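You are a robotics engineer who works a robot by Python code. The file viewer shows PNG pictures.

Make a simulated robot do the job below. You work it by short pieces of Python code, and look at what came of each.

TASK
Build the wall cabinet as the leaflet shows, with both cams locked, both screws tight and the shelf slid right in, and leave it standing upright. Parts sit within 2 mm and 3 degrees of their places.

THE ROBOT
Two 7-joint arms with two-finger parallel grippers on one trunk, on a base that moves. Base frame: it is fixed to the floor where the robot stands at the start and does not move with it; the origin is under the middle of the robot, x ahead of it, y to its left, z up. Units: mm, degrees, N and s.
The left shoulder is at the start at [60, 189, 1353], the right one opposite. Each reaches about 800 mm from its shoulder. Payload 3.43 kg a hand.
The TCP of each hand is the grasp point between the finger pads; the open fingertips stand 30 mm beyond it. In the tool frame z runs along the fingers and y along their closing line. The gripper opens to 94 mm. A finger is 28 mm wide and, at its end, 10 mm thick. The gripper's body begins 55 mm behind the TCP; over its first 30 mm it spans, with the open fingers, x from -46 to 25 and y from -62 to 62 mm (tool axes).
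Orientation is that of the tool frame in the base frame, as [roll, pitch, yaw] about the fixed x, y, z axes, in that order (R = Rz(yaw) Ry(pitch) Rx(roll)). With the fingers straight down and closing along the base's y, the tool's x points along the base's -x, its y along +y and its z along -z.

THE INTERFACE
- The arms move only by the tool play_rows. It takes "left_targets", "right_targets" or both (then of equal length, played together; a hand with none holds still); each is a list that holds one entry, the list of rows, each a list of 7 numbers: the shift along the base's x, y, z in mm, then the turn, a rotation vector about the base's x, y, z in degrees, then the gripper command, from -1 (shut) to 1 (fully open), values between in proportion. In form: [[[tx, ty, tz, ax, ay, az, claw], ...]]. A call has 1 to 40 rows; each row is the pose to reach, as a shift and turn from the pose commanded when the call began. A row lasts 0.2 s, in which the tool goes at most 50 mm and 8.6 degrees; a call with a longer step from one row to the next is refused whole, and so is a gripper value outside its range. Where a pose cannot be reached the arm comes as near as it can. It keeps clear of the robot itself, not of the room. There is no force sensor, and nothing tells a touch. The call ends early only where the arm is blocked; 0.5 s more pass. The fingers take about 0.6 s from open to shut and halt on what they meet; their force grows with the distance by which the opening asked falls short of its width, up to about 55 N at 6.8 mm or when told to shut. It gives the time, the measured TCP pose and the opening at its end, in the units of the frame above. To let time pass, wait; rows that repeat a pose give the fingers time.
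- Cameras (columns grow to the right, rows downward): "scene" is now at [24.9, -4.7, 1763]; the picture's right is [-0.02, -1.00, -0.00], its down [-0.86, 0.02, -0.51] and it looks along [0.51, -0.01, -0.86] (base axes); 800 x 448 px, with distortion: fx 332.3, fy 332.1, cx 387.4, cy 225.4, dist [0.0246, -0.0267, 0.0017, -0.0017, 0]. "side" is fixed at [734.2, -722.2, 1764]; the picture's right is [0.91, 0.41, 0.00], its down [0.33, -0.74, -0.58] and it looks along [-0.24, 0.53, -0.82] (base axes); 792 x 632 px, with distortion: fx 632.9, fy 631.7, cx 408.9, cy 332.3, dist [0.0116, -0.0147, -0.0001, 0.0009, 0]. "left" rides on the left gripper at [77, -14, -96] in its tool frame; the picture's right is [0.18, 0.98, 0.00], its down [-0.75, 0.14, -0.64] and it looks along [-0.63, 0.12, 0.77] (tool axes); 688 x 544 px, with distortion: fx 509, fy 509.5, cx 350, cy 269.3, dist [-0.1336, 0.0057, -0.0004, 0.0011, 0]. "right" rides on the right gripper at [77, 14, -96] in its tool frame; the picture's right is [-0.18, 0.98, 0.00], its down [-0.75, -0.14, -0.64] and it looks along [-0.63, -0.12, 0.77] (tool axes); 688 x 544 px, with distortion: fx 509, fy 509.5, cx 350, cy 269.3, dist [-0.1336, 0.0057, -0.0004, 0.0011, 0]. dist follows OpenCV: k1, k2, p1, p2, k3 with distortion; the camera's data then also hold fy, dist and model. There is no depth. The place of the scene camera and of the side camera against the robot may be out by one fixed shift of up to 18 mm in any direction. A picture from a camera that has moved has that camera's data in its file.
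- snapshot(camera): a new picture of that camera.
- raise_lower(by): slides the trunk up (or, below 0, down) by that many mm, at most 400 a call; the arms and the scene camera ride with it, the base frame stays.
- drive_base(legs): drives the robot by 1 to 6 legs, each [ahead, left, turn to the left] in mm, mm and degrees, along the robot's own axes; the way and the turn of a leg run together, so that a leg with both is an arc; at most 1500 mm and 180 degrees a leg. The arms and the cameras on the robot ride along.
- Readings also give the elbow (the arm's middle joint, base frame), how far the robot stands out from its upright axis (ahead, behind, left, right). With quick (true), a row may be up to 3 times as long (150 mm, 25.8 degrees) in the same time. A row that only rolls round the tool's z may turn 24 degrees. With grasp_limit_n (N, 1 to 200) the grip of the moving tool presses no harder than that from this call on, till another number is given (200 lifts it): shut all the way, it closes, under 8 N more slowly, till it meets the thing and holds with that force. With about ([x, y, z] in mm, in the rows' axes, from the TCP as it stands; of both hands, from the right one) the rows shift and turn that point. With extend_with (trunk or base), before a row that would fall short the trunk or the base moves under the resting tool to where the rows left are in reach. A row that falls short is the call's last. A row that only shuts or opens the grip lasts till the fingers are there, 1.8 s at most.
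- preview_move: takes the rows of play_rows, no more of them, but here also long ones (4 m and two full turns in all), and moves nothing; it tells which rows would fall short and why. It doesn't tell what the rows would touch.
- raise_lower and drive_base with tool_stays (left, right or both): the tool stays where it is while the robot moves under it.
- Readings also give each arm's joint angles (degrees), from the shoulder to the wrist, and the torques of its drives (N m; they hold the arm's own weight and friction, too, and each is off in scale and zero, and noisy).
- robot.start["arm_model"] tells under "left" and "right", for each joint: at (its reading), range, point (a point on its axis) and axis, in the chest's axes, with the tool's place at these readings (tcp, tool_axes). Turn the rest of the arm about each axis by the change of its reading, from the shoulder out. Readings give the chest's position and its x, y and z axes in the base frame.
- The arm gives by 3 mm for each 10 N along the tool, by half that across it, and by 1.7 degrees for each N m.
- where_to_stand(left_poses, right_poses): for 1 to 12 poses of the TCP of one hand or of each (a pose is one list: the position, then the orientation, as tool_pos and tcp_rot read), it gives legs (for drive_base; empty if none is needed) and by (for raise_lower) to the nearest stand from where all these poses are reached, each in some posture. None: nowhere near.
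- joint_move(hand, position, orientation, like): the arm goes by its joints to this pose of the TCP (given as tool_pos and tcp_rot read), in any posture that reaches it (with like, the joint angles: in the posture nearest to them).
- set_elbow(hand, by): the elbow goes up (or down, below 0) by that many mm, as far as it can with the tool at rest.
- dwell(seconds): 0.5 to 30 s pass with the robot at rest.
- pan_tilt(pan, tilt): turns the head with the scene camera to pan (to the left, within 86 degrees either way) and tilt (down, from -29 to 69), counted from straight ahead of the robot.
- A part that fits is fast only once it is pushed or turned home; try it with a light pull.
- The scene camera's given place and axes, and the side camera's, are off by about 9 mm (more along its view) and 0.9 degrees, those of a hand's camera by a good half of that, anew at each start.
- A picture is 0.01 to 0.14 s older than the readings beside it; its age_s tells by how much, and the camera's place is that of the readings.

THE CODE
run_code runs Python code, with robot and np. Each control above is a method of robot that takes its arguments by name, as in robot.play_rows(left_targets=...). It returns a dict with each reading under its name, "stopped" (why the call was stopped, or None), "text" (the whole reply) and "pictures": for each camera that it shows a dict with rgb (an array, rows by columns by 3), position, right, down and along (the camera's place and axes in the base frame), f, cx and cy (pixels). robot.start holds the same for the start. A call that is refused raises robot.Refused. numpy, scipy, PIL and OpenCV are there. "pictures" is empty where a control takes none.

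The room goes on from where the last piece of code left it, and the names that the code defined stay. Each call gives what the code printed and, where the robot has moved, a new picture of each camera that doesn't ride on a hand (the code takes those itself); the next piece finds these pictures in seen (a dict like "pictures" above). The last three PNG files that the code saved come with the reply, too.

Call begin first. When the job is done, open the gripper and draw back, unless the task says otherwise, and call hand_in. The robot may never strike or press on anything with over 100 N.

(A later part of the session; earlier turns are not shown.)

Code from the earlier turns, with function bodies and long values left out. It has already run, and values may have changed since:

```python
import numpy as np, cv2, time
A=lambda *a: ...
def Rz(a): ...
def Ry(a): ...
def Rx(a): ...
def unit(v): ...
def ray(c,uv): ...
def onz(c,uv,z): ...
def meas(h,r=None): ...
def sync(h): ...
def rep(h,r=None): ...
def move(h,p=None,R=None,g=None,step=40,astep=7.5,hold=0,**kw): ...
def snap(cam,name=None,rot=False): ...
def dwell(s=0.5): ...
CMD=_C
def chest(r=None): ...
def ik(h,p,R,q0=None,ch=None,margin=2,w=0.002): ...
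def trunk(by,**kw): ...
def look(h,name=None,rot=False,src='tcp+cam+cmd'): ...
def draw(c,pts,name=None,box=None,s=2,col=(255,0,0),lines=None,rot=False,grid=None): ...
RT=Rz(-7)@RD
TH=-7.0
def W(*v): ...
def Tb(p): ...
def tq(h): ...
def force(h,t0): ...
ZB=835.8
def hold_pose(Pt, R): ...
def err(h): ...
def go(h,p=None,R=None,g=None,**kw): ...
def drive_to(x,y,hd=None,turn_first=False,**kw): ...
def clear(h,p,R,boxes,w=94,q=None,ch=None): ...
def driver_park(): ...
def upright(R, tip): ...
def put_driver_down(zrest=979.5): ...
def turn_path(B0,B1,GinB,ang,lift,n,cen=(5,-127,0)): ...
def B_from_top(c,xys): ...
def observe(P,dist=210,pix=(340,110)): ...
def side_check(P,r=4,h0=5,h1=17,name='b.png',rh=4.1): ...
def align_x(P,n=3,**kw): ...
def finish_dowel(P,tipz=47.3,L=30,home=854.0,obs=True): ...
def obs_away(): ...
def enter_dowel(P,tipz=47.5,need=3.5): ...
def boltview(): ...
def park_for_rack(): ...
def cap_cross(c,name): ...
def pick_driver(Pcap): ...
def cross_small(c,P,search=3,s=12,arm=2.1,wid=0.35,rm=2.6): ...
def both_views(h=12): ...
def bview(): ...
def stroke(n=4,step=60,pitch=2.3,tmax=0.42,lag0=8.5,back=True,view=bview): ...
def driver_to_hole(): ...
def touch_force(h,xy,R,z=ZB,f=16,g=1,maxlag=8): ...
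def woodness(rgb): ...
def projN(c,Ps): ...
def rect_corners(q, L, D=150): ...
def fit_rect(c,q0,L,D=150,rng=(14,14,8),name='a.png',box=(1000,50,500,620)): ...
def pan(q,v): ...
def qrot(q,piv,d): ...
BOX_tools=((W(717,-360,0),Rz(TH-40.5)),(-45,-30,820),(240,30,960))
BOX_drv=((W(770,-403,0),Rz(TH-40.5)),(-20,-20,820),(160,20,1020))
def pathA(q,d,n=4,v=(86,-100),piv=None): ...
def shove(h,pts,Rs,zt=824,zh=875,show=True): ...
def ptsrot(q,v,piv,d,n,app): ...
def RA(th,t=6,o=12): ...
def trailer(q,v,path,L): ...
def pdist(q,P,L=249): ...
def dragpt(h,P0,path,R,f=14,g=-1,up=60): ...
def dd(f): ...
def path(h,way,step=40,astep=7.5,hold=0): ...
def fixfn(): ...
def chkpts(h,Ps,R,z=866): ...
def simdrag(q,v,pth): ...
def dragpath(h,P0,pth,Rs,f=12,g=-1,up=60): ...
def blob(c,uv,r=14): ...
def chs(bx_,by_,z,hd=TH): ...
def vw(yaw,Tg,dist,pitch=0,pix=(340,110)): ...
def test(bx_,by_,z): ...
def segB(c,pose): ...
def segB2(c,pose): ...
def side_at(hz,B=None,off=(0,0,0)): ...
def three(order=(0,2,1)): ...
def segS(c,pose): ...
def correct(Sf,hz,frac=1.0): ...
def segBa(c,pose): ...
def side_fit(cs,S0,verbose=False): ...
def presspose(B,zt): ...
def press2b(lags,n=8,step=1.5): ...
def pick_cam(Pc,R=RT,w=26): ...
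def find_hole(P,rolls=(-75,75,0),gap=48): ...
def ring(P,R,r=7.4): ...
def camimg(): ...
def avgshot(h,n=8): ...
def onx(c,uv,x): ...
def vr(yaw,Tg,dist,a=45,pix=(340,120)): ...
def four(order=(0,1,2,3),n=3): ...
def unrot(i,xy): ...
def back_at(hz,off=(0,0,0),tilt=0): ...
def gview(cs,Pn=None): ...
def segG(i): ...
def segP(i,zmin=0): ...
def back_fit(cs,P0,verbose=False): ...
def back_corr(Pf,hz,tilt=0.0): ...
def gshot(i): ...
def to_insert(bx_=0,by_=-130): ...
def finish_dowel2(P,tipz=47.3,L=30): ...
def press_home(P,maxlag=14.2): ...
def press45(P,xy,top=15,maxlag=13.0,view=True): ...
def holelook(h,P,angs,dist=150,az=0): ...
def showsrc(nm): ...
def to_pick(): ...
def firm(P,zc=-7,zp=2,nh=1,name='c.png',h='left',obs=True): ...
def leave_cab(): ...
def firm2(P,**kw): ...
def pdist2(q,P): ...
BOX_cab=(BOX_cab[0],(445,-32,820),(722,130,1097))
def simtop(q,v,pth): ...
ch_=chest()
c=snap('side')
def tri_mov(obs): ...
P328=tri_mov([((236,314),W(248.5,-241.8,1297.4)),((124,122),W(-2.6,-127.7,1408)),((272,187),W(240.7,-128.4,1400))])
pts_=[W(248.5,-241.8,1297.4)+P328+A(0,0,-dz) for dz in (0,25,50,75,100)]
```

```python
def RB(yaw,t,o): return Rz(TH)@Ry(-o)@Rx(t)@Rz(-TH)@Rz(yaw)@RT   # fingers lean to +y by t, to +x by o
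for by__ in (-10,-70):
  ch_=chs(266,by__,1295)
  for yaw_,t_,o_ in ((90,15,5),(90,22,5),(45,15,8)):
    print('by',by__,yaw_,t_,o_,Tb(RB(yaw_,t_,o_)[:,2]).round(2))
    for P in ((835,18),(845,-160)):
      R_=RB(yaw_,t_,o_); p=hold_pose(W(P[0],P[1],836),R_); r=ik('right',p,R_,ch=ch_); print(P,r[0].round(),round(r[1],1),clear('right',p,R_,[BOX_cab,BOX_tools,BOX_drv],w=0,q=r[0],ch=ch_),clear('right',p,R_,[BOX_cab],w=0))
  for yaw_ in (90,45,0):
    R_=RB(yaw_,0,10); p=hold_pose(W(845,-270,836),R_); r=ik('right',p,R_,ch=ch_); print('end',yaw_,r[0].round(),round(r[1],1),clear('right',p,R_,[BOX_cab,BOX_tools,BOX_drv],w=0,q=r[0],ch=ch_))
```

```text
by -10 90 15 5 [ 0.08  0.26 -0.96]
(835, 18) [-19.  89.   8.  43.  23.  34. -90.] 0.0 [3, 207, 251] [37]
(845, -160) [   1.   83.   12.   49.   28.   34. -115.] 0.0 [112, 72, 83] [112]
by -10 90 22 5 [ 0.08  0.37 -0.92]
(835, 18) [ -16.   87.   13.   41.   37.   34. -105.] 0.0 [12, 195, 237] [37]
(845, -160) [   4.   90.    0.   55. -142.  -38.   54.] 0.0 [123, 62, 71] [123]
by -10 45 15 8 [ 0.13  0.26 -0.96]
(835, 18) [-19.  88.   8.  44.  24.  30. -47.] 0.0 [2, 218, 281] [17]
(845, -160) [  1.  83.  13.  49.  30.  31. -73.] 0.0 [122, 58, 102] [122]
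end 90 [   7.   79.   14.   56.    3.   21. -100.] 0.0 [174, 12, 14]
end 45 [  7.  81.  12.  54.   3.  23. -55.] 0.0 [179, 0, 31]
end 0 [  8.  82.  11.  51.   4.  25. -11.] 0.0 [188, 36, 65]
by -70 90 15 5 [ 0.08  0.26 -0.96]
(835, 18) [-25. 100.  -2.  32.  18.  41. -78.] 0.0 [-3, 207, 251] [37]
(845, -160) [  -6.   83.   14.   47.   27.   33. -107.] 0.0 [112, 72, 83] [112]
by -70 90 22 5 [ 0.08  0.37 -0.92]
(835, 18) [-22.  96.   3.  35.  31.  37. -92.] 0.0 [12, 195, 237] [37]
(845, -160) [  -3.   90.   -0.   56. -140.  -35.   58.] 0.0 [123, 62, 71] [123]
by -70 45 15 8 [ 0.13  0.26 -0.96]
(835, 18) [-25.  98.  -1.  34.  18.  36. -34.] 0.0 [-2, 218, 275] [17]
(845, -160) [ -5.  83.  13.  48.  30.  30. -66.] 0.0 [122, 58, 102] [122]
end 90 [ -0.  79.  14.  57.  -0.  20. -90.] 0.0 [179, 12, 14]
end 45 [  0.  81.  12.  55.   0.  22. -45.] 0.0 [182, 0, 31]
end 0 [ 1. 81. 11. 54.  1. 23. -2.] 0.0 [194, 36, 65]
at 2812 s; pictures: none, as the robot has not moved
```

```python
BOX_cab=(BOX_cab[0],(447,-28,820),(721,130,1090))
res=[]
for cz in (1275,1295,1315):
  ch_=chs(248.5,-241.8,cz,-6.9)
  for t_ in (-22,-28,-34):
    for o_ in (0,4,8):
      R_=RA(0,t_,o_); p=hold_pose(W(835,14,836),R_); r=ik('left',p,R_,ch=ch_)
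      if r[1]<0.1: res.append((clear('left',p,R_,[BOX_cab],w=0,q=r[0],ch=ch_)[0],cz,t_,o_,r[0].round().tolist()))
for r in sorted(res,reverse=True)[:8]: print(r)
```

```text
(29, 1275, -34, 4, [-6.0, 89.0, 11.0, 38.0, -46.0, 52.0, -50.0])
(28, 1295, -34, 8, [-6.0, 89.0, 15.0, 38.0, -51.0, 47.0, -43.0])
(28, 1295, -34, 4, [-6.0, 95.0, 8.0, 35.0, -45.0, 53.0, -51.0])
(28, 1275, -34, 8, [-6.0, 83.0, 18.0, 41.0, -51.0, 47.0, -43.0])
(27, 1315, -34, 4, [-6.0, 108.0, -10.0, 39.0, -45.0, 53.0, -52.0])
(26, 1315, -34, 8, [-6.0, 95.0, 11.0, 34.0, -50.0, 48.0, -44.0])
(21, 1295, -28, 0, [-4.0, 100.0, -4.0, 38.0, -36.0, 53.0, -62.0])
(21, 1275, -28, 4, [-4.0, 85.0, 14.0, 41.0, -41.0, 46.0, -55.0])
at 2812 s; pictures: none, as the robot has not moved
```

```python
pts=[(835,14),(838,-60),(843,-150),(845,-255)]; Rs=[RA(0,-34,8),RA(0,-24,8),RA(0,-12,11),RA(0,-3,15)]
for P,R_ in zip(pts,Rs):
    p=hold_pose(W(P[0],P[1],833),R_); r=ik('left',p,R_); print(P,r[0].round(),round(r[1],1),clear('left',p,R_,[BOX_cab,BOX_tools,BOX_drv],w=0,q=r[0]))
go('left',hold_pose(W(835,-60,920),Rs[0]),Rs[0],g=-1,quiet=True)
go('left',hold_pose(W(835,14,862),Rs[0]),Rs[0],step=15,hold=2); c=look('left','a.png')
```

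```text
(835, 14) [ -6.  91.  14.  37. -50.  48. -43.] 0.0 [26, 184, 217]
(838, -60) [-10.  88.  13.  39. -38.  43. -49.] 0.0 [50, 161, 182]
(843, -150) [-15.  86.  14.  41. -26.  35. -53.] 0.0 [61, 118, 142]
(845, -255) [-23.  89.  11.  38. -17.  30. -53.] 0.0 [116, 47, 74]
left pos [828.  -93.1 893. ] rpy [170.7 -33.5  88. ] w 0.1 | dpos [ 2.66 -0.66 -1.38] drot [-0.12  0.27 -0.19] | J [ -6.  83.  18.  42. -51.  47. -43.] t 2816.0
at 2816 s; pictures: scene, side, a.png
```

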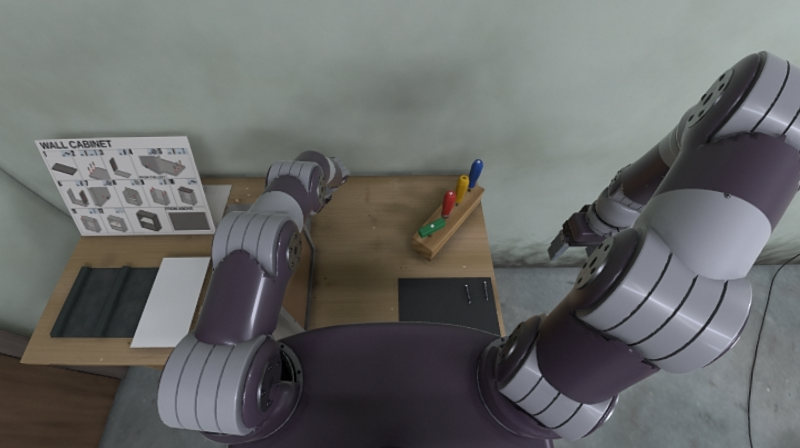

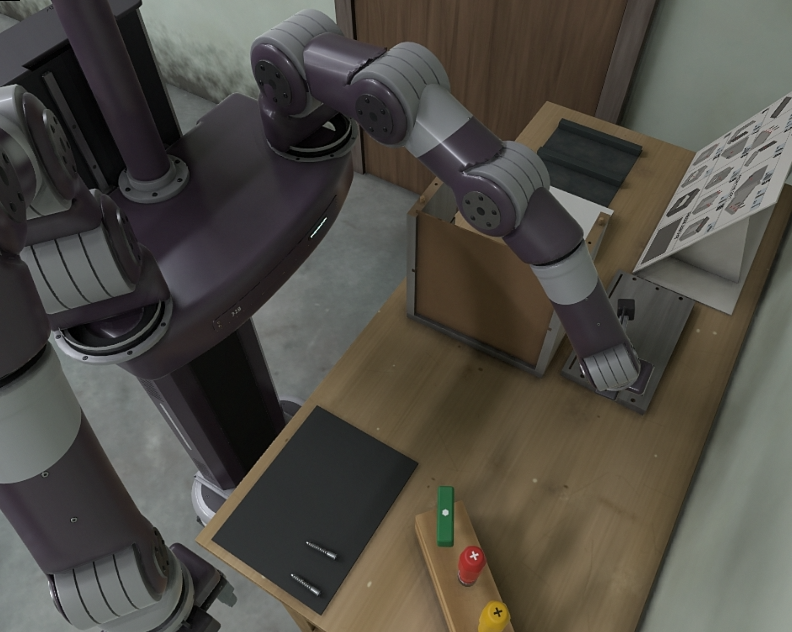

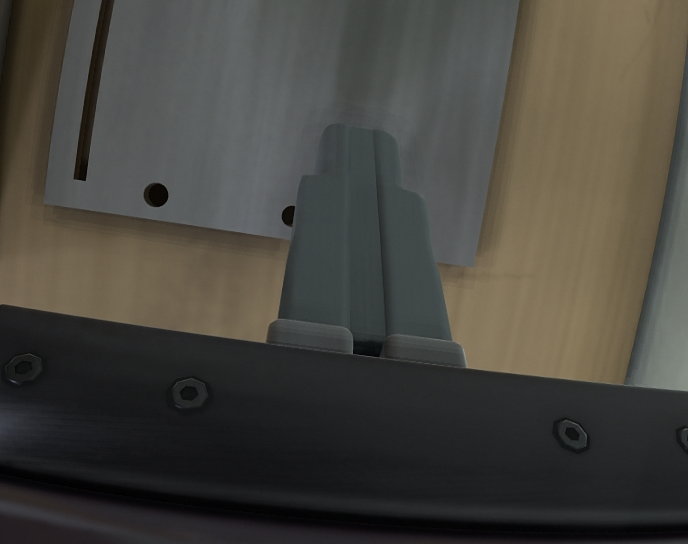

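```python
cv=look('left'); print('panel end edge y',[Tb(onz(cv,uv,835.8)).round(1) for uv in ((45,204),(474,265),(155,194))])
def drag2(h,pts,Rs,f=12,up=45,appr=True,z0=ZB):
    hp=lambda P,R,z:hold_pose(W(P[0],P[1],z),R)
    if appr: go(h,hp(pts[0],Rs[0],z0+45),Rs[0],g=-1,quiet=True)
    go(h,hp(pts[0],Rs[0],z0+18),Rs[0],g=-1,step=15,quiet=True)
    z=z0+5; move(h,hp(pts[0],Rs[0],z),Rs[0],step=8,hold=2,quiet=True); t0=tq(h); l0=meas(h)[0][2]-CMD[h][0][2]
    for i in range(10):
        z-=1.6; move(h,hp(pts[0],Rs[0],z),Rs[0],hold=1,quiet=True); F=force(h,t0); lag=meas(h)[0][2]-CMD[h][0][2]-l0
        if (F[2]>f and lag>2.2) or lag>6.5: break
    print('pressed z %.1f lag %.1f l0 %.1f'%(z,lag,l0),F.round(0))
    for P,R in zip(pts[1:],Rs[1:]):
        move(h,hp(P,R,z),R,step=7,astep=3,quiet=True); print('drag',P,(meas(h)[0]-CMD[h][0]).round(1))
    m=meas(h)[0]; move(h,A(m[0],m[1],m[2]+6),step=4,quiet=True); move(h,CMD[h][0]+A(0,0,up),quiet=True)
pts[0]=(835,16)
drag2('left',pts,Rs,appr=False)
go('left',W(700,-200,1080),RA(0,0,5),quiet=True)
```

```text
panel end edge y [array([745.2,   2.6, 835.8]), array([895.8,   2.3, 835.8]), array([779.7,  10.7, 835.8])]
pressed z 834.4 lag 4.1 l0 -1.2 [-2.  2. 13.]
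drag (838, -60) [ 1.6 -0.3  1.3]
drag (843, -150) [ 2.3 -1.   3.7]
drag (845, -255) [ 2.5 -1.1  4.1]
at 2833 s; pictures: scene, side
```

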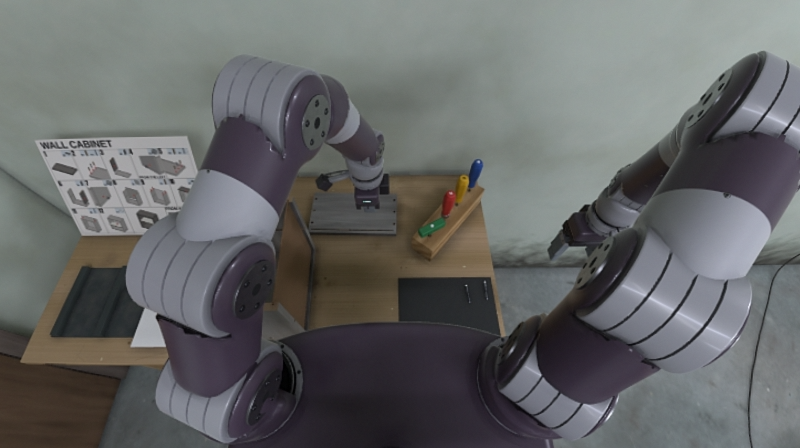

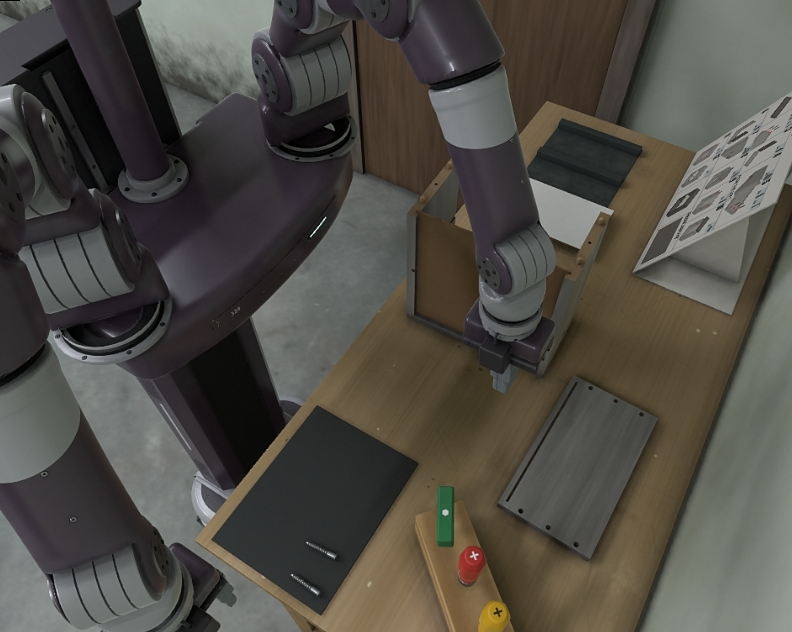

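```python
q=fit_rect(snap('side'),(835,-140,-2),270,name='a.png')
for pth in ([(800,-250),(750,-235),(715,-205),(690,-170)],):
    simtop(q,(0,-112),pth)
print(pan(q,(0,-112)))
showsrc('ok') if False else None
for P,th in (((832,-255),0),((800,-250),-10),((750,-235),-28),((715,-205),-45),((690,-170),-60)):
    for R_ in (RA(th,0,12),Rz(th)@RA(0,0,0),RB(-90+th,0,14),RB(-90+th,0,20)):
        p=hold_pose(W(P[0],P[1],833),R_); r=ik('left',p,R_); print(P,r[0].round(),round(r[1],1),clear('left',p,R_,[BOX_cab,BOX_tools,BOX_drv],w=0,q=r[0]))
```

```text
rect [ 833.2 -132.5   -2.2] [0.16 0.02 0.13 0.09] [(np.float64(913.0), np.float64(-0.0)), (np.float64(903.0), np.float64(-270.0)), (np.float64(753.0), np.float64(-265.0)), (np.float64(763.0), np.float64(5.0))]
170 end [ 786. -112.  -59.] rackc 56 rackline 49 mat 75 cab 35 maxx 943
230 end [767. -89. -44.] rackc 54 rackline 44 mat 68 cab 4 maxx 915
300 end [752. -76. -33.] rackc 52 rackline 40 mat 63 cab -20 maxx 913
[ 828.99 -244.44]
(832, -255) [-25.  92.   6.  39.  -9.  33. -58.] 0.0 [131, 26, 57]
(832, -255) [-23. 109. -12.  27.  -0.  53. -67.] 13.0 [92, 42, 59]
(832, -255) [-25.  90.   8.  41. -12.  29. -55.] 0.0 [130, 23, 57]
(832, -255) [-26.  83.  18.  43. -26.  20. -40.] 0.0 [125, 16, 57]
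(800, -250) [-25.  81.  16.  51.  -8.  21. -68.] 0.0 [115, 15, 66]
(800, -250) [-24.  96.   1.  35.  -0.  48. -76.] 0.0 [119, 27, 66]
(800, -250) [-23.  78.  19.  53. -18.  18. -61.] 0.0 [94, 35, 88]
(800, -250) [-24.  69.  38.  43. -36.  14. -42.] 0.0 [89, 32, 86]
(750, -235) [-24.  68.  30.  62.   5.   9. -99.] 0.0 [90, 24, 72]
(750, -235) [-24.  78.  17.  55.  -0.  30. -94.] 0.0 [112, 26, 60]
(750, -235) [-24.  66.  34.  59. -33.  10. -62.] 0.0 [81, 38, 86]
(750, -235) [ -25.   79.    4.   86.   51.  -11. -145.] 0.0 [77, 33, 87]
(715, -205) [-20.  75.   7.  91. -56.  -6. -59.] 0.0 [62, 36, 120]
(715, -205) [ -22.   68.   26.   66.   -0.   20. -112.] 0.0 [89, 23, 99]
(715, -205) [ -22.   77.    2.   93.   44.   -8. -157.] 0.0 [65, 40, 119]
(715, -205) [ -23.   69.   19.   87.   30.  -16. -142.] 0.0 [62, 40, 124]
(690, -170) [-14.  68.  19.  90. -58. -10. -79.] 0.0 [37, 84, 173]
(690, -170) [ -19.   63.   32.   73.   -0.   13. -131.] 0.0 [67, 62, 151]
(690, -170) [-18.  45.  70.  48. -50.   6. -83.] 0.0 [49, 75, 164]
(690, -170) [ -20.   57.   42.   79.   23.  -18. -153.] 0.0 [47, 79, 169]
at 2833 s; pictures: a.png
```

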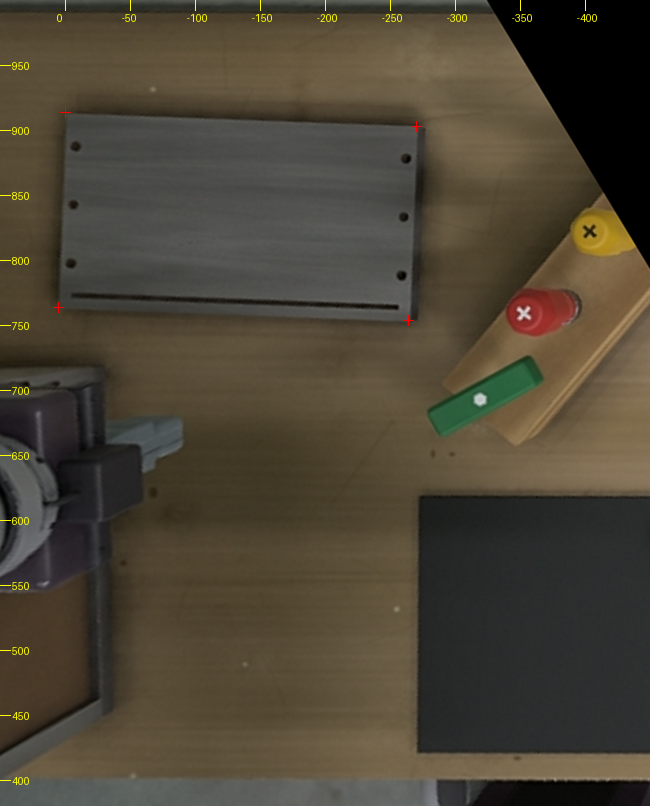

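```python
pts=[(829,-244),(795,-243),(750,-228),(715,-200)]; Rs=[RB(-90,-3,13),RB(-101,-3,11),RB(-118,-3,6),RB(-133,-3,3)]
for P,R_ in zip(pts,Rs):
    p=hold_pose(W(P[0],P[1],833),R_); r=ik('left',p,R_); print(P,r[0].round(),round(r[1],1),clear('left',p,R_,[BOX_cab,BOX_tools,BOX_drv],w=0,q=r[0]))
go('left',hold_pose(W(815,-200,960),Rs[0]),Rs[0],quiet=True)
drag2('left',pts,Rs)
go('left',W(680,-170,1080),Rs[-1],quiet=True)
q=fit_rect(snap('side'),(790,-115,-40),270,rng=(25,25,14),name='a.png')
```

```text
(829, -244) [-23.  87.  11.  45.  -5.  25. -63.] 0.0 [113, 36, 73]
(795, -243) [-24.  79.  17.  53.  -5.  20. -73.] 0.0 [106, 21, 73]
(750, -228) [ -20.   72.   23.   60.    2.   18. -101.] 0.0 [76, 58, 97]
(715, -200) [ -21.   64.   32.   66.    7.   14. -119.] 0.0 [72, 32, 110]
pressed z 834.4 lag 4.9 l0 -0.5 [-7.  3. 17.]
drag (795, -243) [ 2.3 -1.8  2.8]
drag (750, -228) [ 2.8 -3.7  2.9]
drag (715, -200) [ 3.3 -1.   0.9]
rect [764.9 -97.  -26.3] [0.12 0.02 0.14 0.09] [(np.float64(892.0), np.float64(-9.0)), (np.float64(772.0), np.float64(-251.0)), (np.float64(638.0), np.float64(-185.0)), (np.float64(758.0), np.float64(57.0))]
at 2849 s; pictures: scene, side, a.png
```

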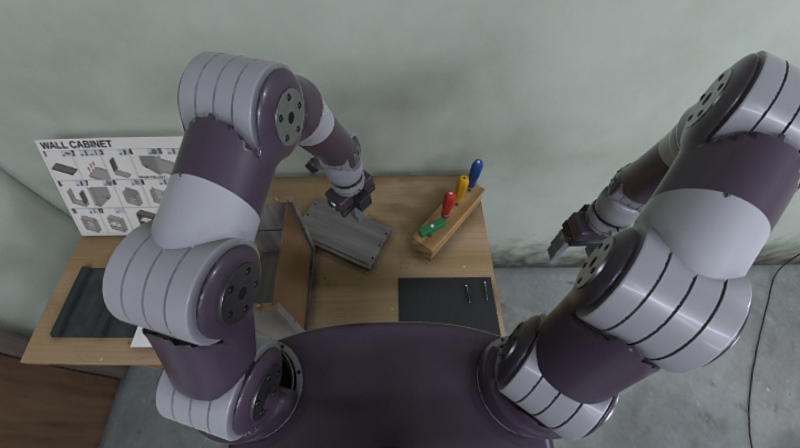

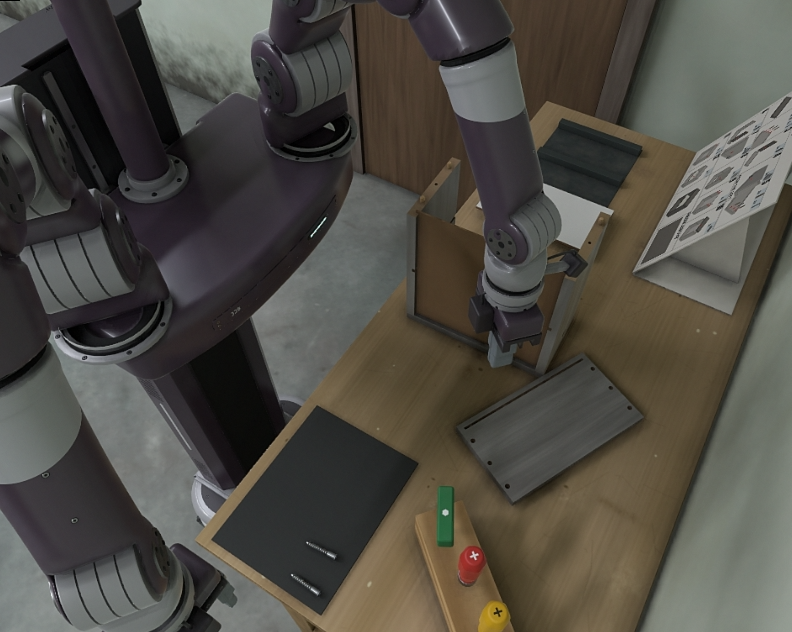

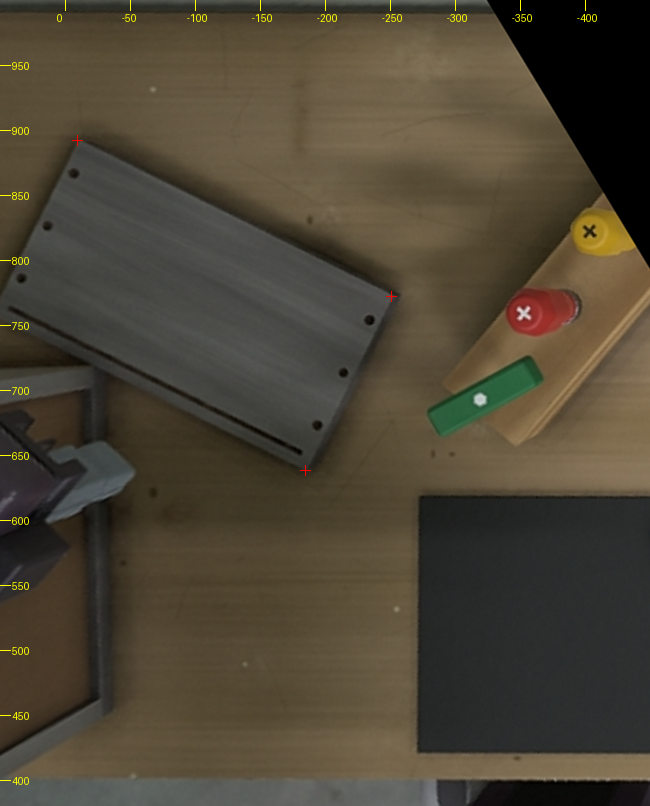

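```python
from scipy.optimize import minimize_scalar, differential_evolution
CV=A([(75,135),(75,-135),(-75,-135),(-75,135)]).astype(float)
OMS=np.linspace(-1/120,1/120,241)
def sim4(q,v,pth,N=13,Wt=4.4,ds=6):
    q=A(q).astype(float); v=A(v).astype(float); out=[q.copy()]; H=pan(q,v)
    wts=Wt/4+N*(1+np.sign(CV[:,0])*v[0]/75)*(1+np.sign(CV[:,1])*v[1]/135)/4
    for Tg in pth:
        n=int(np.linalg.norm(A(Tg)-H)/ds)+1; d=(A(Tg)-H)/n; L=np.linalg.norm(d); u=d/max(L,1e-9)
        for i in range(n):
            c_,s_=np.cos(np.radians(q[2])),np.sin(np.radians(q[2])); Rm=A([[c_,-s_],[s_,c_]]); r=(CV-v)@Rm.T
            vx=u[0]-OMS[:,None]*r[None,:,1]; vy=u[1]+OMS[:,None]*r[None,:,0]
            om=OMS[np.argmin(np.hypot(vx,vy)@wts)]; th=q[2]+np.degrees(om*L); H=H+d
            c_,s_=np.cos(np.radians(th)),np.sin(np.radians(th)); cc=H-A([[c_,-s_],[s_,c_]])@v; q=A(cc[0],cc[1],th); out.append(q)
    return A(out)
o=sim4((833.2,-132.5,-2.2),(0,-112),[(795,-243),(750,-228),(715,-200)]); print(o[-1])
OBS=A([(720,-24),(707,-312),(617,-268)]).astype(float)
def clr4(o):
    th=np.radians(o[:,2]); c_,s_=np.cos(th),np.sin(th); m=[]
    for P in OBS:
        dx,dy=P[0]-o[:,0],P[1]-o[:,1]; a=np.abs(c_*dx+s_*dy)-75; b=np.abs(-s_*dx+c_*dy)-135
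        m.append(np.hypot(np.maximum(a,0),np.maximum(b,0))+np.minimum(np.maximum(a,b),0))
    for V in CV:
        X=o[:,0]+c_*V[0]-s_*V[1]; Y=o[:,1]+s_*V[0]+c_*V[1]
        m+= [965-X, np.where((X-707)*.76-(Y+312)*.65>0,(X-707)*.65+(Y+312)*.76,99), np.maximum(X-720,-26-Y), np.maximum(X-617,Y+268)]
    return np.min(m,0)
import itertools,time
q0_=q.copy()
HV={'rf':(58,118),'ff':(58,-118),'fn':(-58,-118),'rn':(-58,118)}
def runplan(x,seq,q0_):
    q_=q0_; pen=0; log=[]
    for k,nm in enumerate(seq):
        H=pan(q_,HV[nm]); Tg=H+x[2*k:2*k+2]; o=sim4(q_,HV[nm],[Tg],ds=14); cl_=clr4(o)
        need=np.minimum(16,np.arange(len(o))*3-3) if k==0 else 16
        pen+=np.maximum(need-cl_,0).max()*3
        for P in (H,Tg):
            pen+=max(0,np.hypot(P[0]-308,P[1]+53)-600)+max(0,85-((P[0]-707)*.65+(P[1]+312)*.76 if (P[0]-707)*.76-(P[1]+312)*.65>0 else np.hypot(P[0]-707,P[1]+312)))+max(0,85-np.hypot(max(P[0]-720,0),max(-26-P[1],0)))
        q_=o[-1]; log.append((nm,H.round(),Tg.round(),q_.round(1),round(cl_[1:].min())))
    return abs(q_[2]+90)*2+abs(q_[1]+148)*0.5+pen,log
t_=time.time()
for seq in (('rf','ff'),('rf','ff','rf'),('rf','fn','rf')):
    r=differential_evolution(lambda x:runplan(x,seq,q0_)[0],[(-220,220)]*(2*len(seq)),maxiter=25,popsize=7,seed=1,polish=False); print(seq,round(r.fun,1),round(time.time()-t_))
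    for l_ in runplan(r.x,seq,q0_)[1]: print('  ',l_)
```

```text
[757.81 -96.51 -22.47]
('rf', 'ff') 80.1 3
   ('rf', array([869., -17.]), array([924., -72.]), array([ 803.7, -124.8,  -40.2]), 7)
   ('ff', array([ 772., -252.]), array([ 552., -228.]), array([ 646.7, -136.2,  -72.1]), 9)
('rf', 'ff', 'rf') 61.9 9
   ('rf', array([869., -17.]), array([919., -79.]), array([ 798.4, -131. ,  -40.7]), 7)
   ('ff', array([ 765., -258.]), array([ 659., -235.]), array([ 730.8, -125. ,  -59. ]), 17)
   ('rf', array([ 862., -114.]), array([ 880., -208.]), array([ 751.4, -180. ,  -76.1]), 17)
('rf', 'fn', 'rf') 30.1 16
   ('rf', array([869., -17.]), array([ 899., -121.]), array([ 775.3, -165.9,  -43.8]), 4)
   ('fn', array([ 652., -211.]), array([ 626., -117.]), array([ 757.2, -111.7,  -61.7]), 18)
   ('rf', array([ 889., -107.]), array([ 883., -223.]), array([ 758.2, -179.6,  -82.9]), 16)
at 2849 s; pictures: none, as the robot has not moved
```

```python
pts=[tuple(pan(q,HV['rf']).round()),(886,-65),(899,-121)]; Rs=[RB(-90,20,14),RB(-98,12,18),RB(-107,5,21)]
for P,R_ in zip(pts,Rs):
    p=hold_pose(W(P[0],P[1],833),R_); r=ik('left',p,R_); print(P,r[0].round(),round(r[1],1),clear('left',p,R_,[BOX_cab,BOX_tools,BOX_drv],w=0,q=r[0]))
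for t_ in (25,30,34):
  for o_ in (12,16,20):
    R_=RB(-90,t_,o_); P=pts[0]; p=hold_pose(W(P[0],P[1],833),R_); r=ik('left',p,R_); print(t_,o_,r[0].round(),round(r[1],1),clear('left',p,R_,[BOX_cab],w=0,q=r[0]))
```

```text
(np.float64(869.0), np.float64(-17.0)) [ -3.  86.  18.  34. -39.  35. -53.] 0.0 [20, 212, 241]
(886, -65) [ -5.  87.  16.  36. -30.  28. -65.] 0.0 [32, 200, 226]
(899, -121) [ -8.  90.  11.  36. -20.  24. -80.] 0.0 [51, 179, 199]
25 12 [ -6.  93.  11.  32. -41.  42. -52.] 0.0 [30]
25 16 [ -6.  87.  21.  31. -47.  38. -43.] 0.0 [27]
25 20 [ -6.  82.  31.  28. -54.  34. -36.] 0.0 [24]
30 12 [ -8.  98.   7.  29. -44.  48. -48.] 0.0 [39]
30 16 [ -8.  91.  17.  30. -50.  43. -40.] 0.0 [38]
30 20 [ -8.  86.  26.  27. -56.  40. -32.] 0.0 [36]
34 12 [ -9. 106.  -3.  29. -47.  53. -47.] 0.0 [41]
34 16 [ -9.  96.  11.  28. -52.  48. -38.] 0.0 [47]
34 20 [-10.  91.  21.  27. -58.  45. -30.] 0.0 [43]
at 2849 s; pictures: none, as the robot has not moved
```

```python
Rs=[RB(-90,26,15),RB(-98,16,18),RB(-107,8,21)]
go('left',hold_pose(W(820,-110,960),Rs[0]),Rs[0],quiet=True)
drag2('left',pts,Rs,f=11)
go('left',W(680,-150,1100),RB(-110,0,3),quiet=True)
q=fit_rect(snap('side'),(775,-166,-44),270,rng=(18,18,10),name='a.png')
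```

```text
pressed z 834.4 lag 3.3 l0 -1.0 [-7.  1. 18.]
drag (886, -65) [2.1 0.2 2.8]
drag (899, -121) [ 3.1 -0.7  4.2]
rect [ 777.  -166.2  -44.4] [0.09 0.06 0.14 0.1 ] [(np.float64(925.0), np.float64(-122.0)), (np.float64(736.0), np.float64(-315.0)), (np.float64(629.0), np.float64(-210.0)), (np.float64(818.0), np.float64(-17.0))]
at 2865 s; pictures: scene, side, a.png
```

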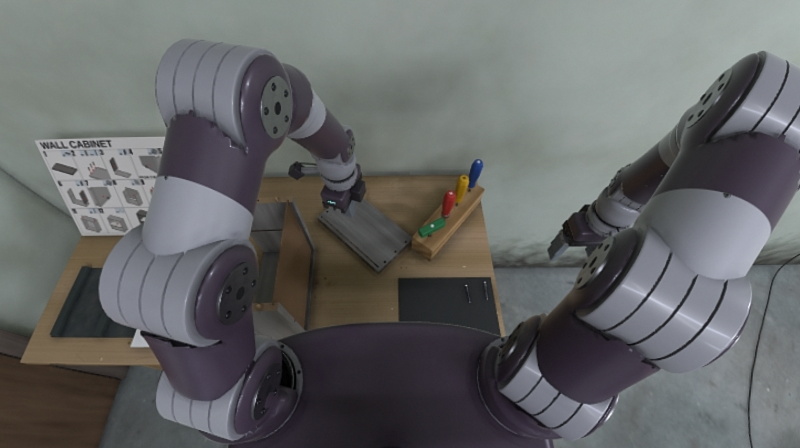

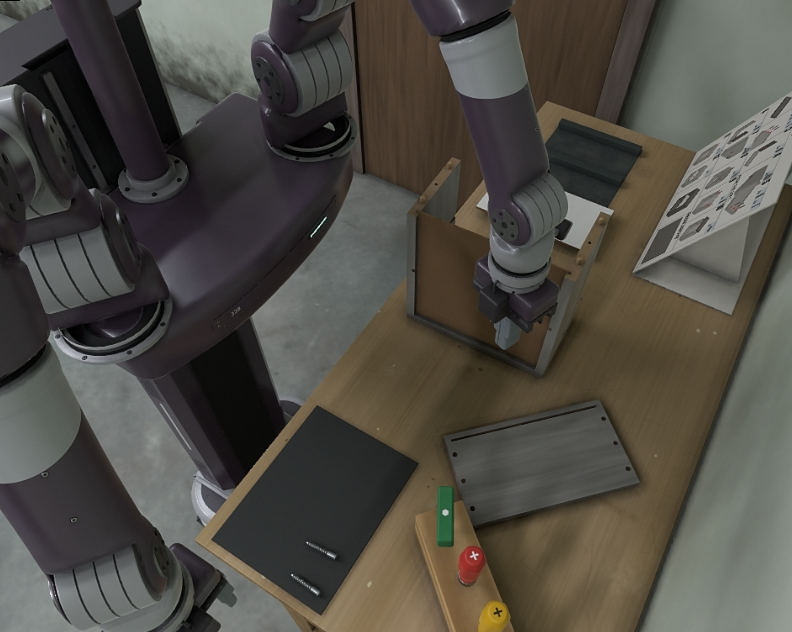

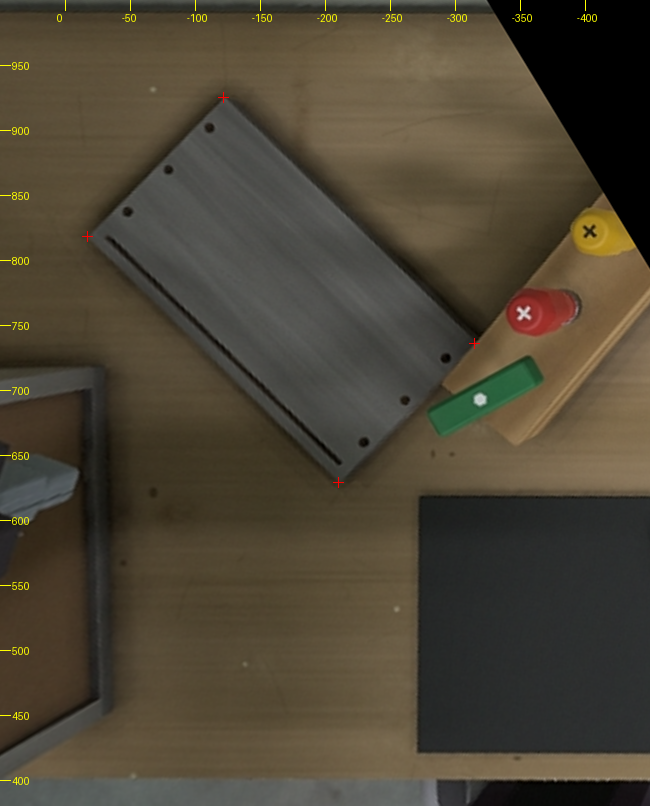

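```python
q0_=q.copy()
def runplan2(x,seq,q0_):
    q_=q0_; pen=0; log=[]; k2=0
    for k,(nm,ns) in enumerate(seq):
        H=pan(q_,HV[nm]); Ts=[H+x[2*(k2+j):2*(k2+j)+2] for j in range(ns)]; k2+=ns
        if k==len(seq)-1: Ts[-1]=A(425,Ts[-1][1])
        o=sim4(q_,HV[nm],Ts,ds=14); cl_=clr4(o)
        need=np.minimum(20,np.arange(len(o))*2+8) if k==0 else 20
        pen+=np.maximum(need-cl_,0).max()*3
        for P in [H]+Ts:
            pen+=max(0,np.hypot(P[0]-308,P[1]+53)-605)+max(0,85-((P[0]-707)*.65+(P[1]+312)*.76 if (P[0]-707)*.76-(P[1]+312)*.65>0 else np.hypot(P[0]-707,P[1]+312)))+max(0,85-np.hypot(max(P[0]-720,0),max(-26-P[1],0)))
        q_=o[-1]; log.append((nm,H.round(),[t.round() for t in Ts],q_.round(1),round(cl_[1:].min())))
    return abs(q_[2]+90)*2+abs(q_[1]+155)*0.3+pen,log
HV['fc']=(0,-115)
for seq in ((('fn',3),),(('fn',1),('rf',1),('fc',1)),(('fn',1),('ff',2)),(('fc',3),)):
    n_=sum(s_[1] for s_ in seq)
    r=differential_evolution(lambda x:runplan2(x,seq,q0_)[0],[(-160,160)]*(2*n_),maxiter=30,popsize=7,seed=1,polish=False); print(seq,round(r.fun,1))
    for l_ in runplan2(r.x,seq,q0_)[1]: print('  ',l_)
```

```text
(('fn', 3),) 139.7
   ('fn', array([ 653., -210.]), [array([ 552., -112.]), array([ 684., -148.]), array([ 425., -150.])], array([ 556.5, -147.2,  -62.8]), -8)
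(('fn', 1), ('rf', 1), ('fc', 1)) 15.6
   ('fn', array([ 653., -210.]), [array([ 645., -106.])], array([ 776.7, -103.8,  -62.7]), 21)
   ('rf', array([ 908., -101.]), [array([ 897., -188.])], array([ 769.7, -154. ,  -78.7]), 27)
   ('fc', array([ 657., -177.]), [array([ 425., -125.])], array([ 540. , -123.3,  -89.2]), 20)
(('fn', 1), ('ff', 2)) 1.0
   ('fn', array([ 653., -210.]), [array([ 647., -113.])], array([ 778. , -107.7,  -61.3]), 21)
   ('ff', array([ 702., -215.]), [array([ 661., -227.]), array([ 425., -211.])], array([ 542.9, -152.6,  -89.9]), 21)
(('fc', 3),) 112.3
   ('fc', array([ 697., -248.]), [array([ 581., -173.]), array([ 680., -192.]), array([ 425., -188.])], array([ 534.6, -153.3,  -72.3]), 1)
at 2865 s; pictures: none, as the robot has not moved
```

```python
go('left',W(720,-170,1050),RB(-110,0,3),quiet=True)
drive_to(160,-242,TH); CMD['left'][2]=-1
pts=[tuple(pan(q,HV['fn']).round()),(650,-160),(647,-113)]; Rs=[RB(-135,3,0),RB(-143,8,0),RB(-151,14,0)]
def chkd(h,pts,Rs):
  for P,R_ in zip(pts,Rs):
    p=hold_pose(W(P[0],P[1],833),R_); r=ik(h,p,R_); print(P,r[0].round(),round(r[1],1),clear(h,p,R_,[BOX_cab,BOX_tools,BOX_drv],w=0,q=r[0]))
chkd('left',pts,Rs)
Rs=[RB(45,3,0),RB(37,8,0),RB(29,14,0)]; chkd('left',pts,Rs)
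Rs=[RB(0,3,0),RB(-8,8,0),RB(-17,14,0)]; chkd('left',pts,Rs)
```

```text
base [129.1, -257.1, -6.9] chest [130.2, -261.3, 1297.5] None []
base(table) (array([ 159.67, -239.43]), -6.9) L [ 632.85 -172.56 1048.4 ] R [ 480.12 -633.81 1091.6 ]
(np.float64(653.0), np.float64(-210.0)) [ -20.   77.   17.   58.   -6.   30. -110.] 0.0 [75, 36, 129]
(650, -160) [ -17.   75.   18.   60.  -16.   29. -112.] 0.0 [49, 74, 164]
(647, -113) [ -14.   74.   20.   61.  -27.   31. -113.] 0.0 [32, 108, 187]
(np.float64(653.0), np.float64(-210.0)) [-20.  78.  15.  59.  -6.  29.  70.] 0.0 [105, 45, 132]
(650, -160) [ -17.   89.  -12.   80.  162.  -27. -110.] 0.8 [64, 80, 166]
(647, -113) [ -14.   80.    7.   70.  151.  -29. -111.] 0.0 [31, 112, 187]
(np.float64(653.0), np.float64(-210.0)) [-21.  78.  17.  54.  -5.  32.  25.] 0.0 [122, 27, 114]
(650, -160) [-18.  70.  26.  62. -18.  26.  27.] 0.0 [79, 75, 166]
(647, -113) [-15.  69.  28.  63. -30.  28.  26.] 0.0 [41, 110, 197]
at 2870 s; pictures: scene, side
```

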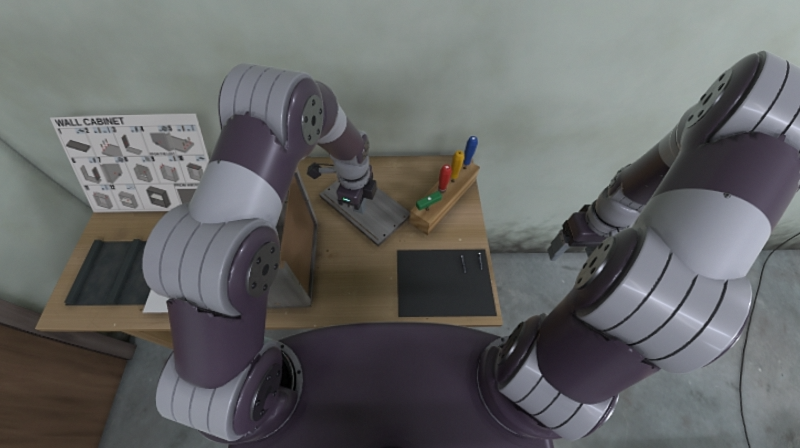

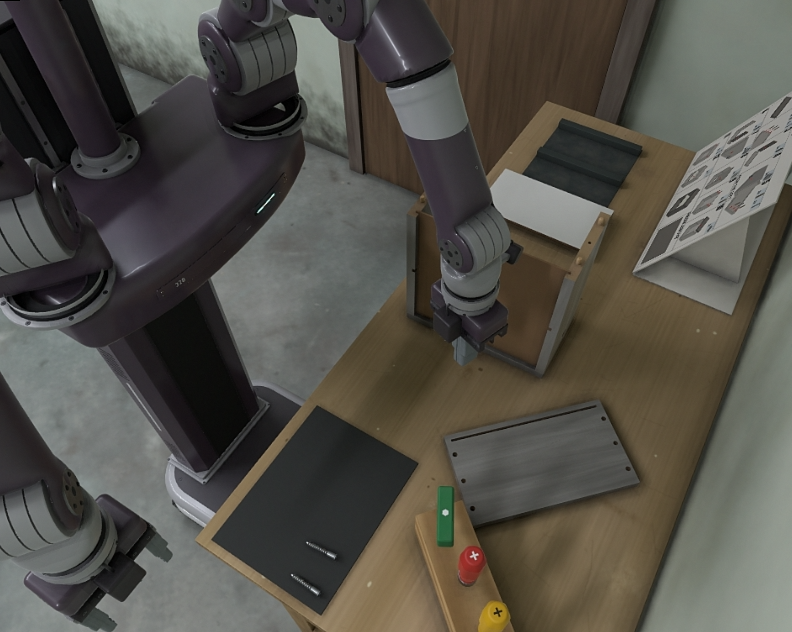

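```python
Rs=[RB(-135,3,0),RB(-143,8,0),RB(-151,14,0)]
go('left',hold_pose(W(653,-200,980),Rs[0]),Rs[0],quiet=True)
drag2('left',pts,Rs,f=11)
go('left',hold_pose(W(660,-160,920),Rs[1]),Rs[1],quiet=True)
go('left',W(600,-160,1120),RB(-140,0,0),quiet=True)
q=fit_rect(snap('side'),(778,-108,-61),270,rng=(14,14,8),name='a.png')
H=pan(q,HV['ff']); print(H)
for pth in ([(661,-227),(425,-211)],[(661,-222),(600,-222),(425,-205)],[(661,-232),(600,-225),(425,-200)]):
    o=sim4(q,HV['ff'],pth); print(o[-1].round(1),clr4(o).min().round())
```

```text
pressed z 831.2 lag 4.3 l0 1.0 [-3.  0. 12.]
drag (650, -160) [ 1.4 -1.4  5.7]
drag (647, -113) [ 1.4 -0.7  5.8]
rect [ 779.2 -109.9  -62. ] [0.07 0.07 0.13 0.11] [(np.float64(934.0), np.float64(-113.0)), (np.float64(695.0), np.float64(-240.0)), (np.float64(625.0), np.float64(-107.0)), (np.float64(863.0), np.float64(20.0))]
[ 702.29 -216.56]
[ 543.1 -153.2  -90.1] 20.0
[ 543.6 -148.2  -90.6] 22.0
[ 544.3 -144.7  -91.3] 16.0
at 2886 s; pictures: scene, side, a.png
```

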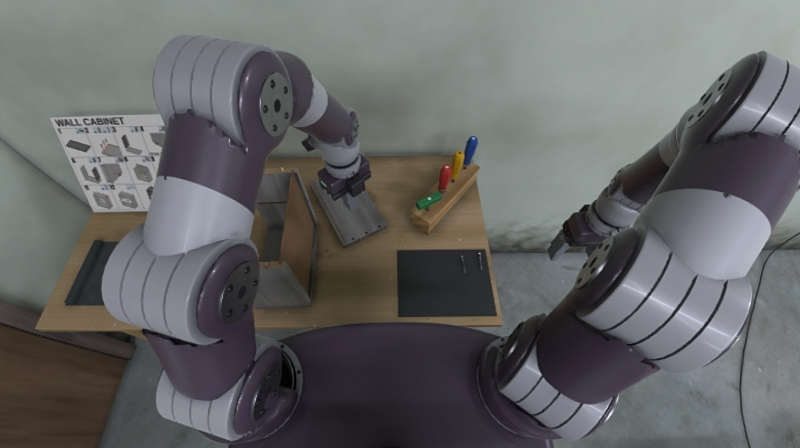

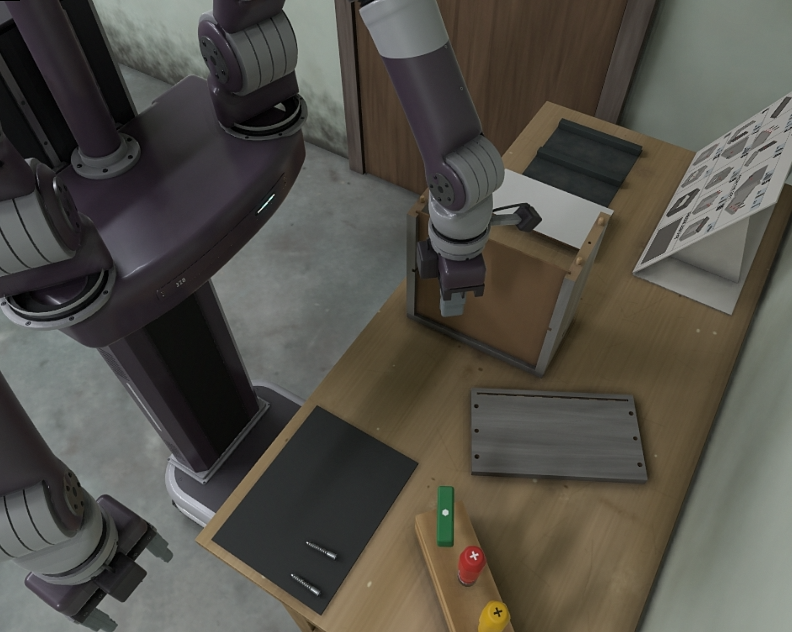

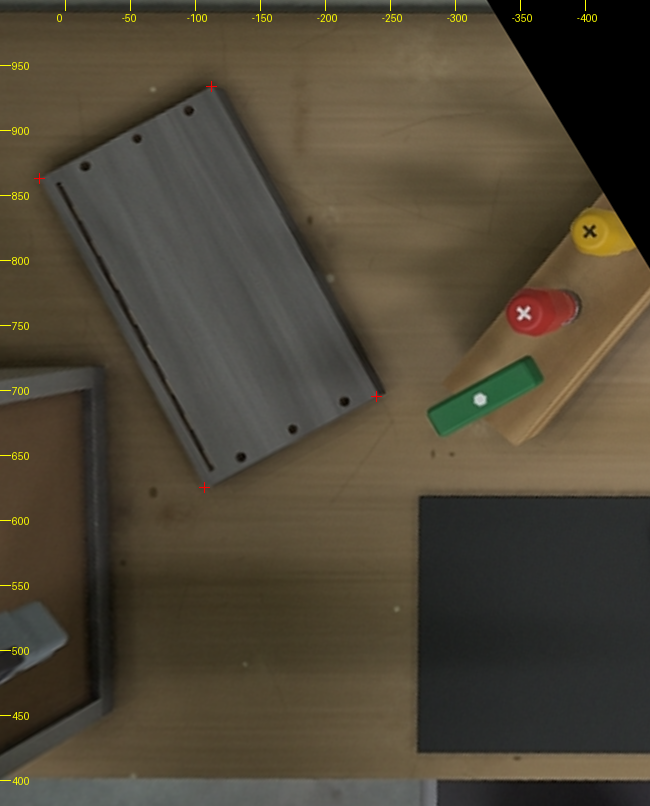

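```python
pts=[tuple(H.round()),(661,-224),(575,-220)]; Rs=[RB(-85,0,5),RB(-90,0,2),RB(-98,0,-4)]
chkd('left',pts,Rs)
go('left',hold_pose(W(680,-200,990),Rs[0]),Rs[0],quiet=True)
drag2('left',pts,Rs,f=11)
go('left',W(660,-200,1000),RB(-98,0,0),quiet=True)
drive_to(10,-242,TH); CMD['left'][2]=-1
go('left',W(420,-200,1100),RB(-98,0,0),quiet=True)
o=sim4(q,HV['ff'],pts[1:]); print(o[-1])
q=fit_rect(snap('side'),o[-1],270,rng=(10,10,6),name='a.png')
```

```text
(np.float64(702.0), np.float64(-217.0)) [-21.  83.  12.  50.  -4.  30. -61.] 0.0 [82, 31, 102]
(661, -224) [-23.  77.  17.  57.  -2.  27. -65.] 0.0 [87, 21, 106]
(575, -220) [-26.  67.  25.  72.   5.  20. -77.] 0.0 [82, 66, 159]
pressed z 834.4 lag 2.6 l0 -0.4 [-5.  2. 11.]
drag (661, -224) [0.1 0.7 1.2]
drag (575, -220) [-0.6 -0.3  1.3]
base [-14.8, -240.8, -6.9] chest [-15.7, -243.8, 1297.3] None []
base(table) (array([  14.85, -240.78]), -6.9) L [ 510.   -201.85 1000.3 ] R [ 332.07 -635.87 1092.1 ]
[ 675.54 -135.27  -76.05]
rect [ 689.4 -147.1  -71.8] [ 0.07  0.    0.11 -0.  ] [(np.float64(841.0), np.float64(-176.0)), (np.float64(585.0), np.float64(-260.0)), (np.float64(538.0), np.float64(-118.0)), (np.float64(794.0), np.float64(-34.0))]
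at 2906 s; pictures: scene, side, a.png
```

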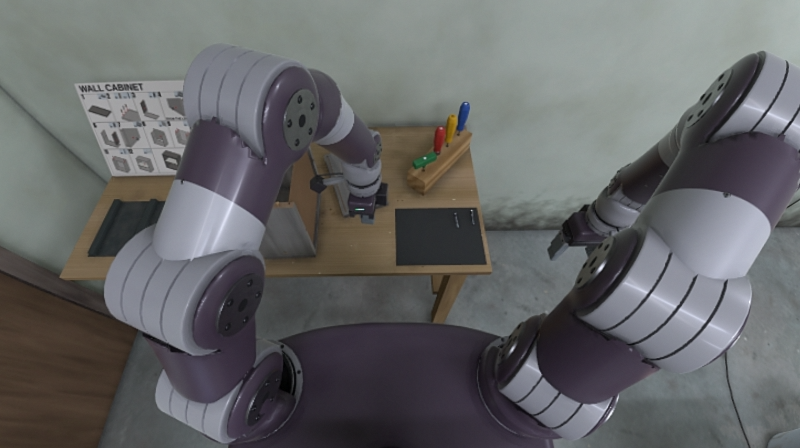

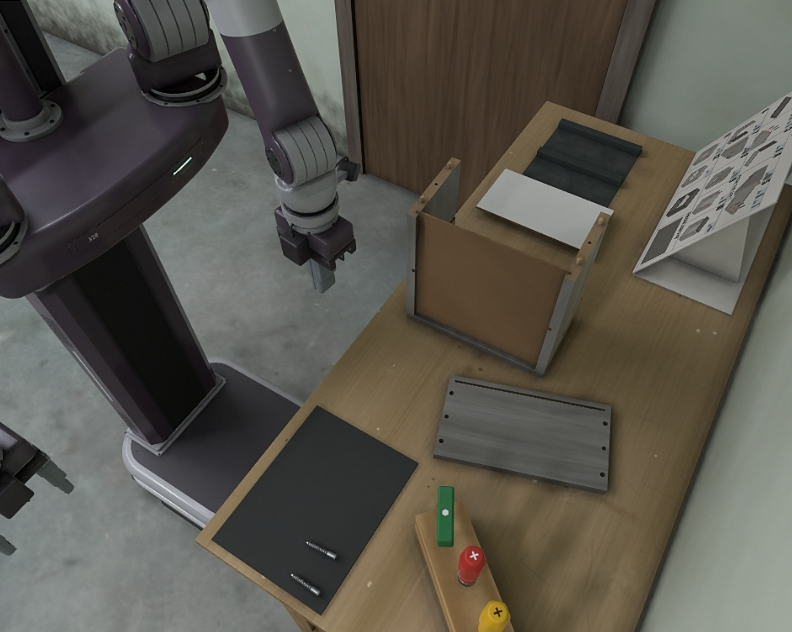

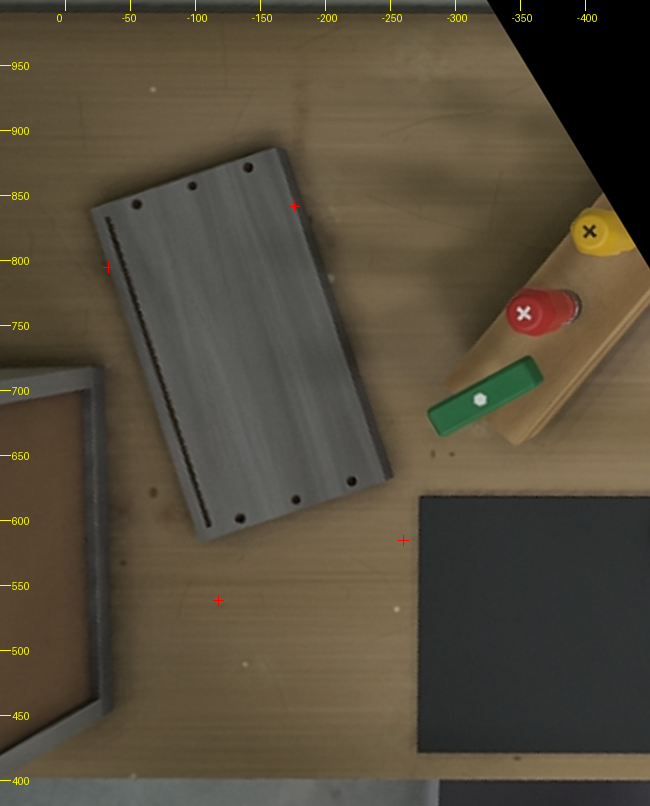

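```python
q=fit_rect(snap('side'),(736,-132,-72),270,rng=(10,10,6),name=None)
H=pan(q,HV['ff']); print(H)
for pth in ([(560,-222),(470,-212)],[(560,-218),(470,-208)],[(560,-226),(470,-216)]):
    o=sim4(q,HV['ff'],pth,N=17); print(o[-1].round(1),clr4(o).min().round())
go('left',W(520,-200,1000),RB(-90,0,2),quiet=True)
drive_to(55,-242,TH); CMD['left'][2]=-1
pts=[tuple(H.round()),(560,-220),(470,-209)]; Rs=[RB(-90,0,10),RB(-96,0,3),RB(-104,0,-4)]
chkd('left',pts,Rs)
```

```text
rect [ 735.1 -132.1  -71.7] [0.08 0.07 0.13 0.1 ] [(np.float64(887.0), np.float64(-161.0)), (np.float64(631.0), np.float64(-246.0)), (np.float64(583.0), np.float64(-103.0)), (np.float64(840.0), np.float64(-19.0))]
[ 641.33 -224.23]
[ 585.7 -149.5  -87.8] 22.0
[ 586.  -146.1  -88.1] 22.0
[ 585.3 -152.8  -87.5] 22.0
base [17.1, -246.8, -7.2] chest [23.6, -252.8, 1296.6] None []
base(table) (array([  46.75, -242.91]), -7.2) L [ 559.28 -200.33 1001.4 ] R [ 370.88 -636.85 1092.4 ]
(np.float64(641.0), np.float64(-224.0)) [-20.  91.   8.  38.  -6.  34. -65.] 0.0 [87, 33, 127]
(560, -220) [-19.  74.  22.  57.  -2.  25. -75.] 0.0 [54, 103, 197]
(470, -209) [-24.  64.  31.  69.   5.  20. -84.] 0.0 [71, 157, 251]
at 2910 s; pictures: scene, side
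```

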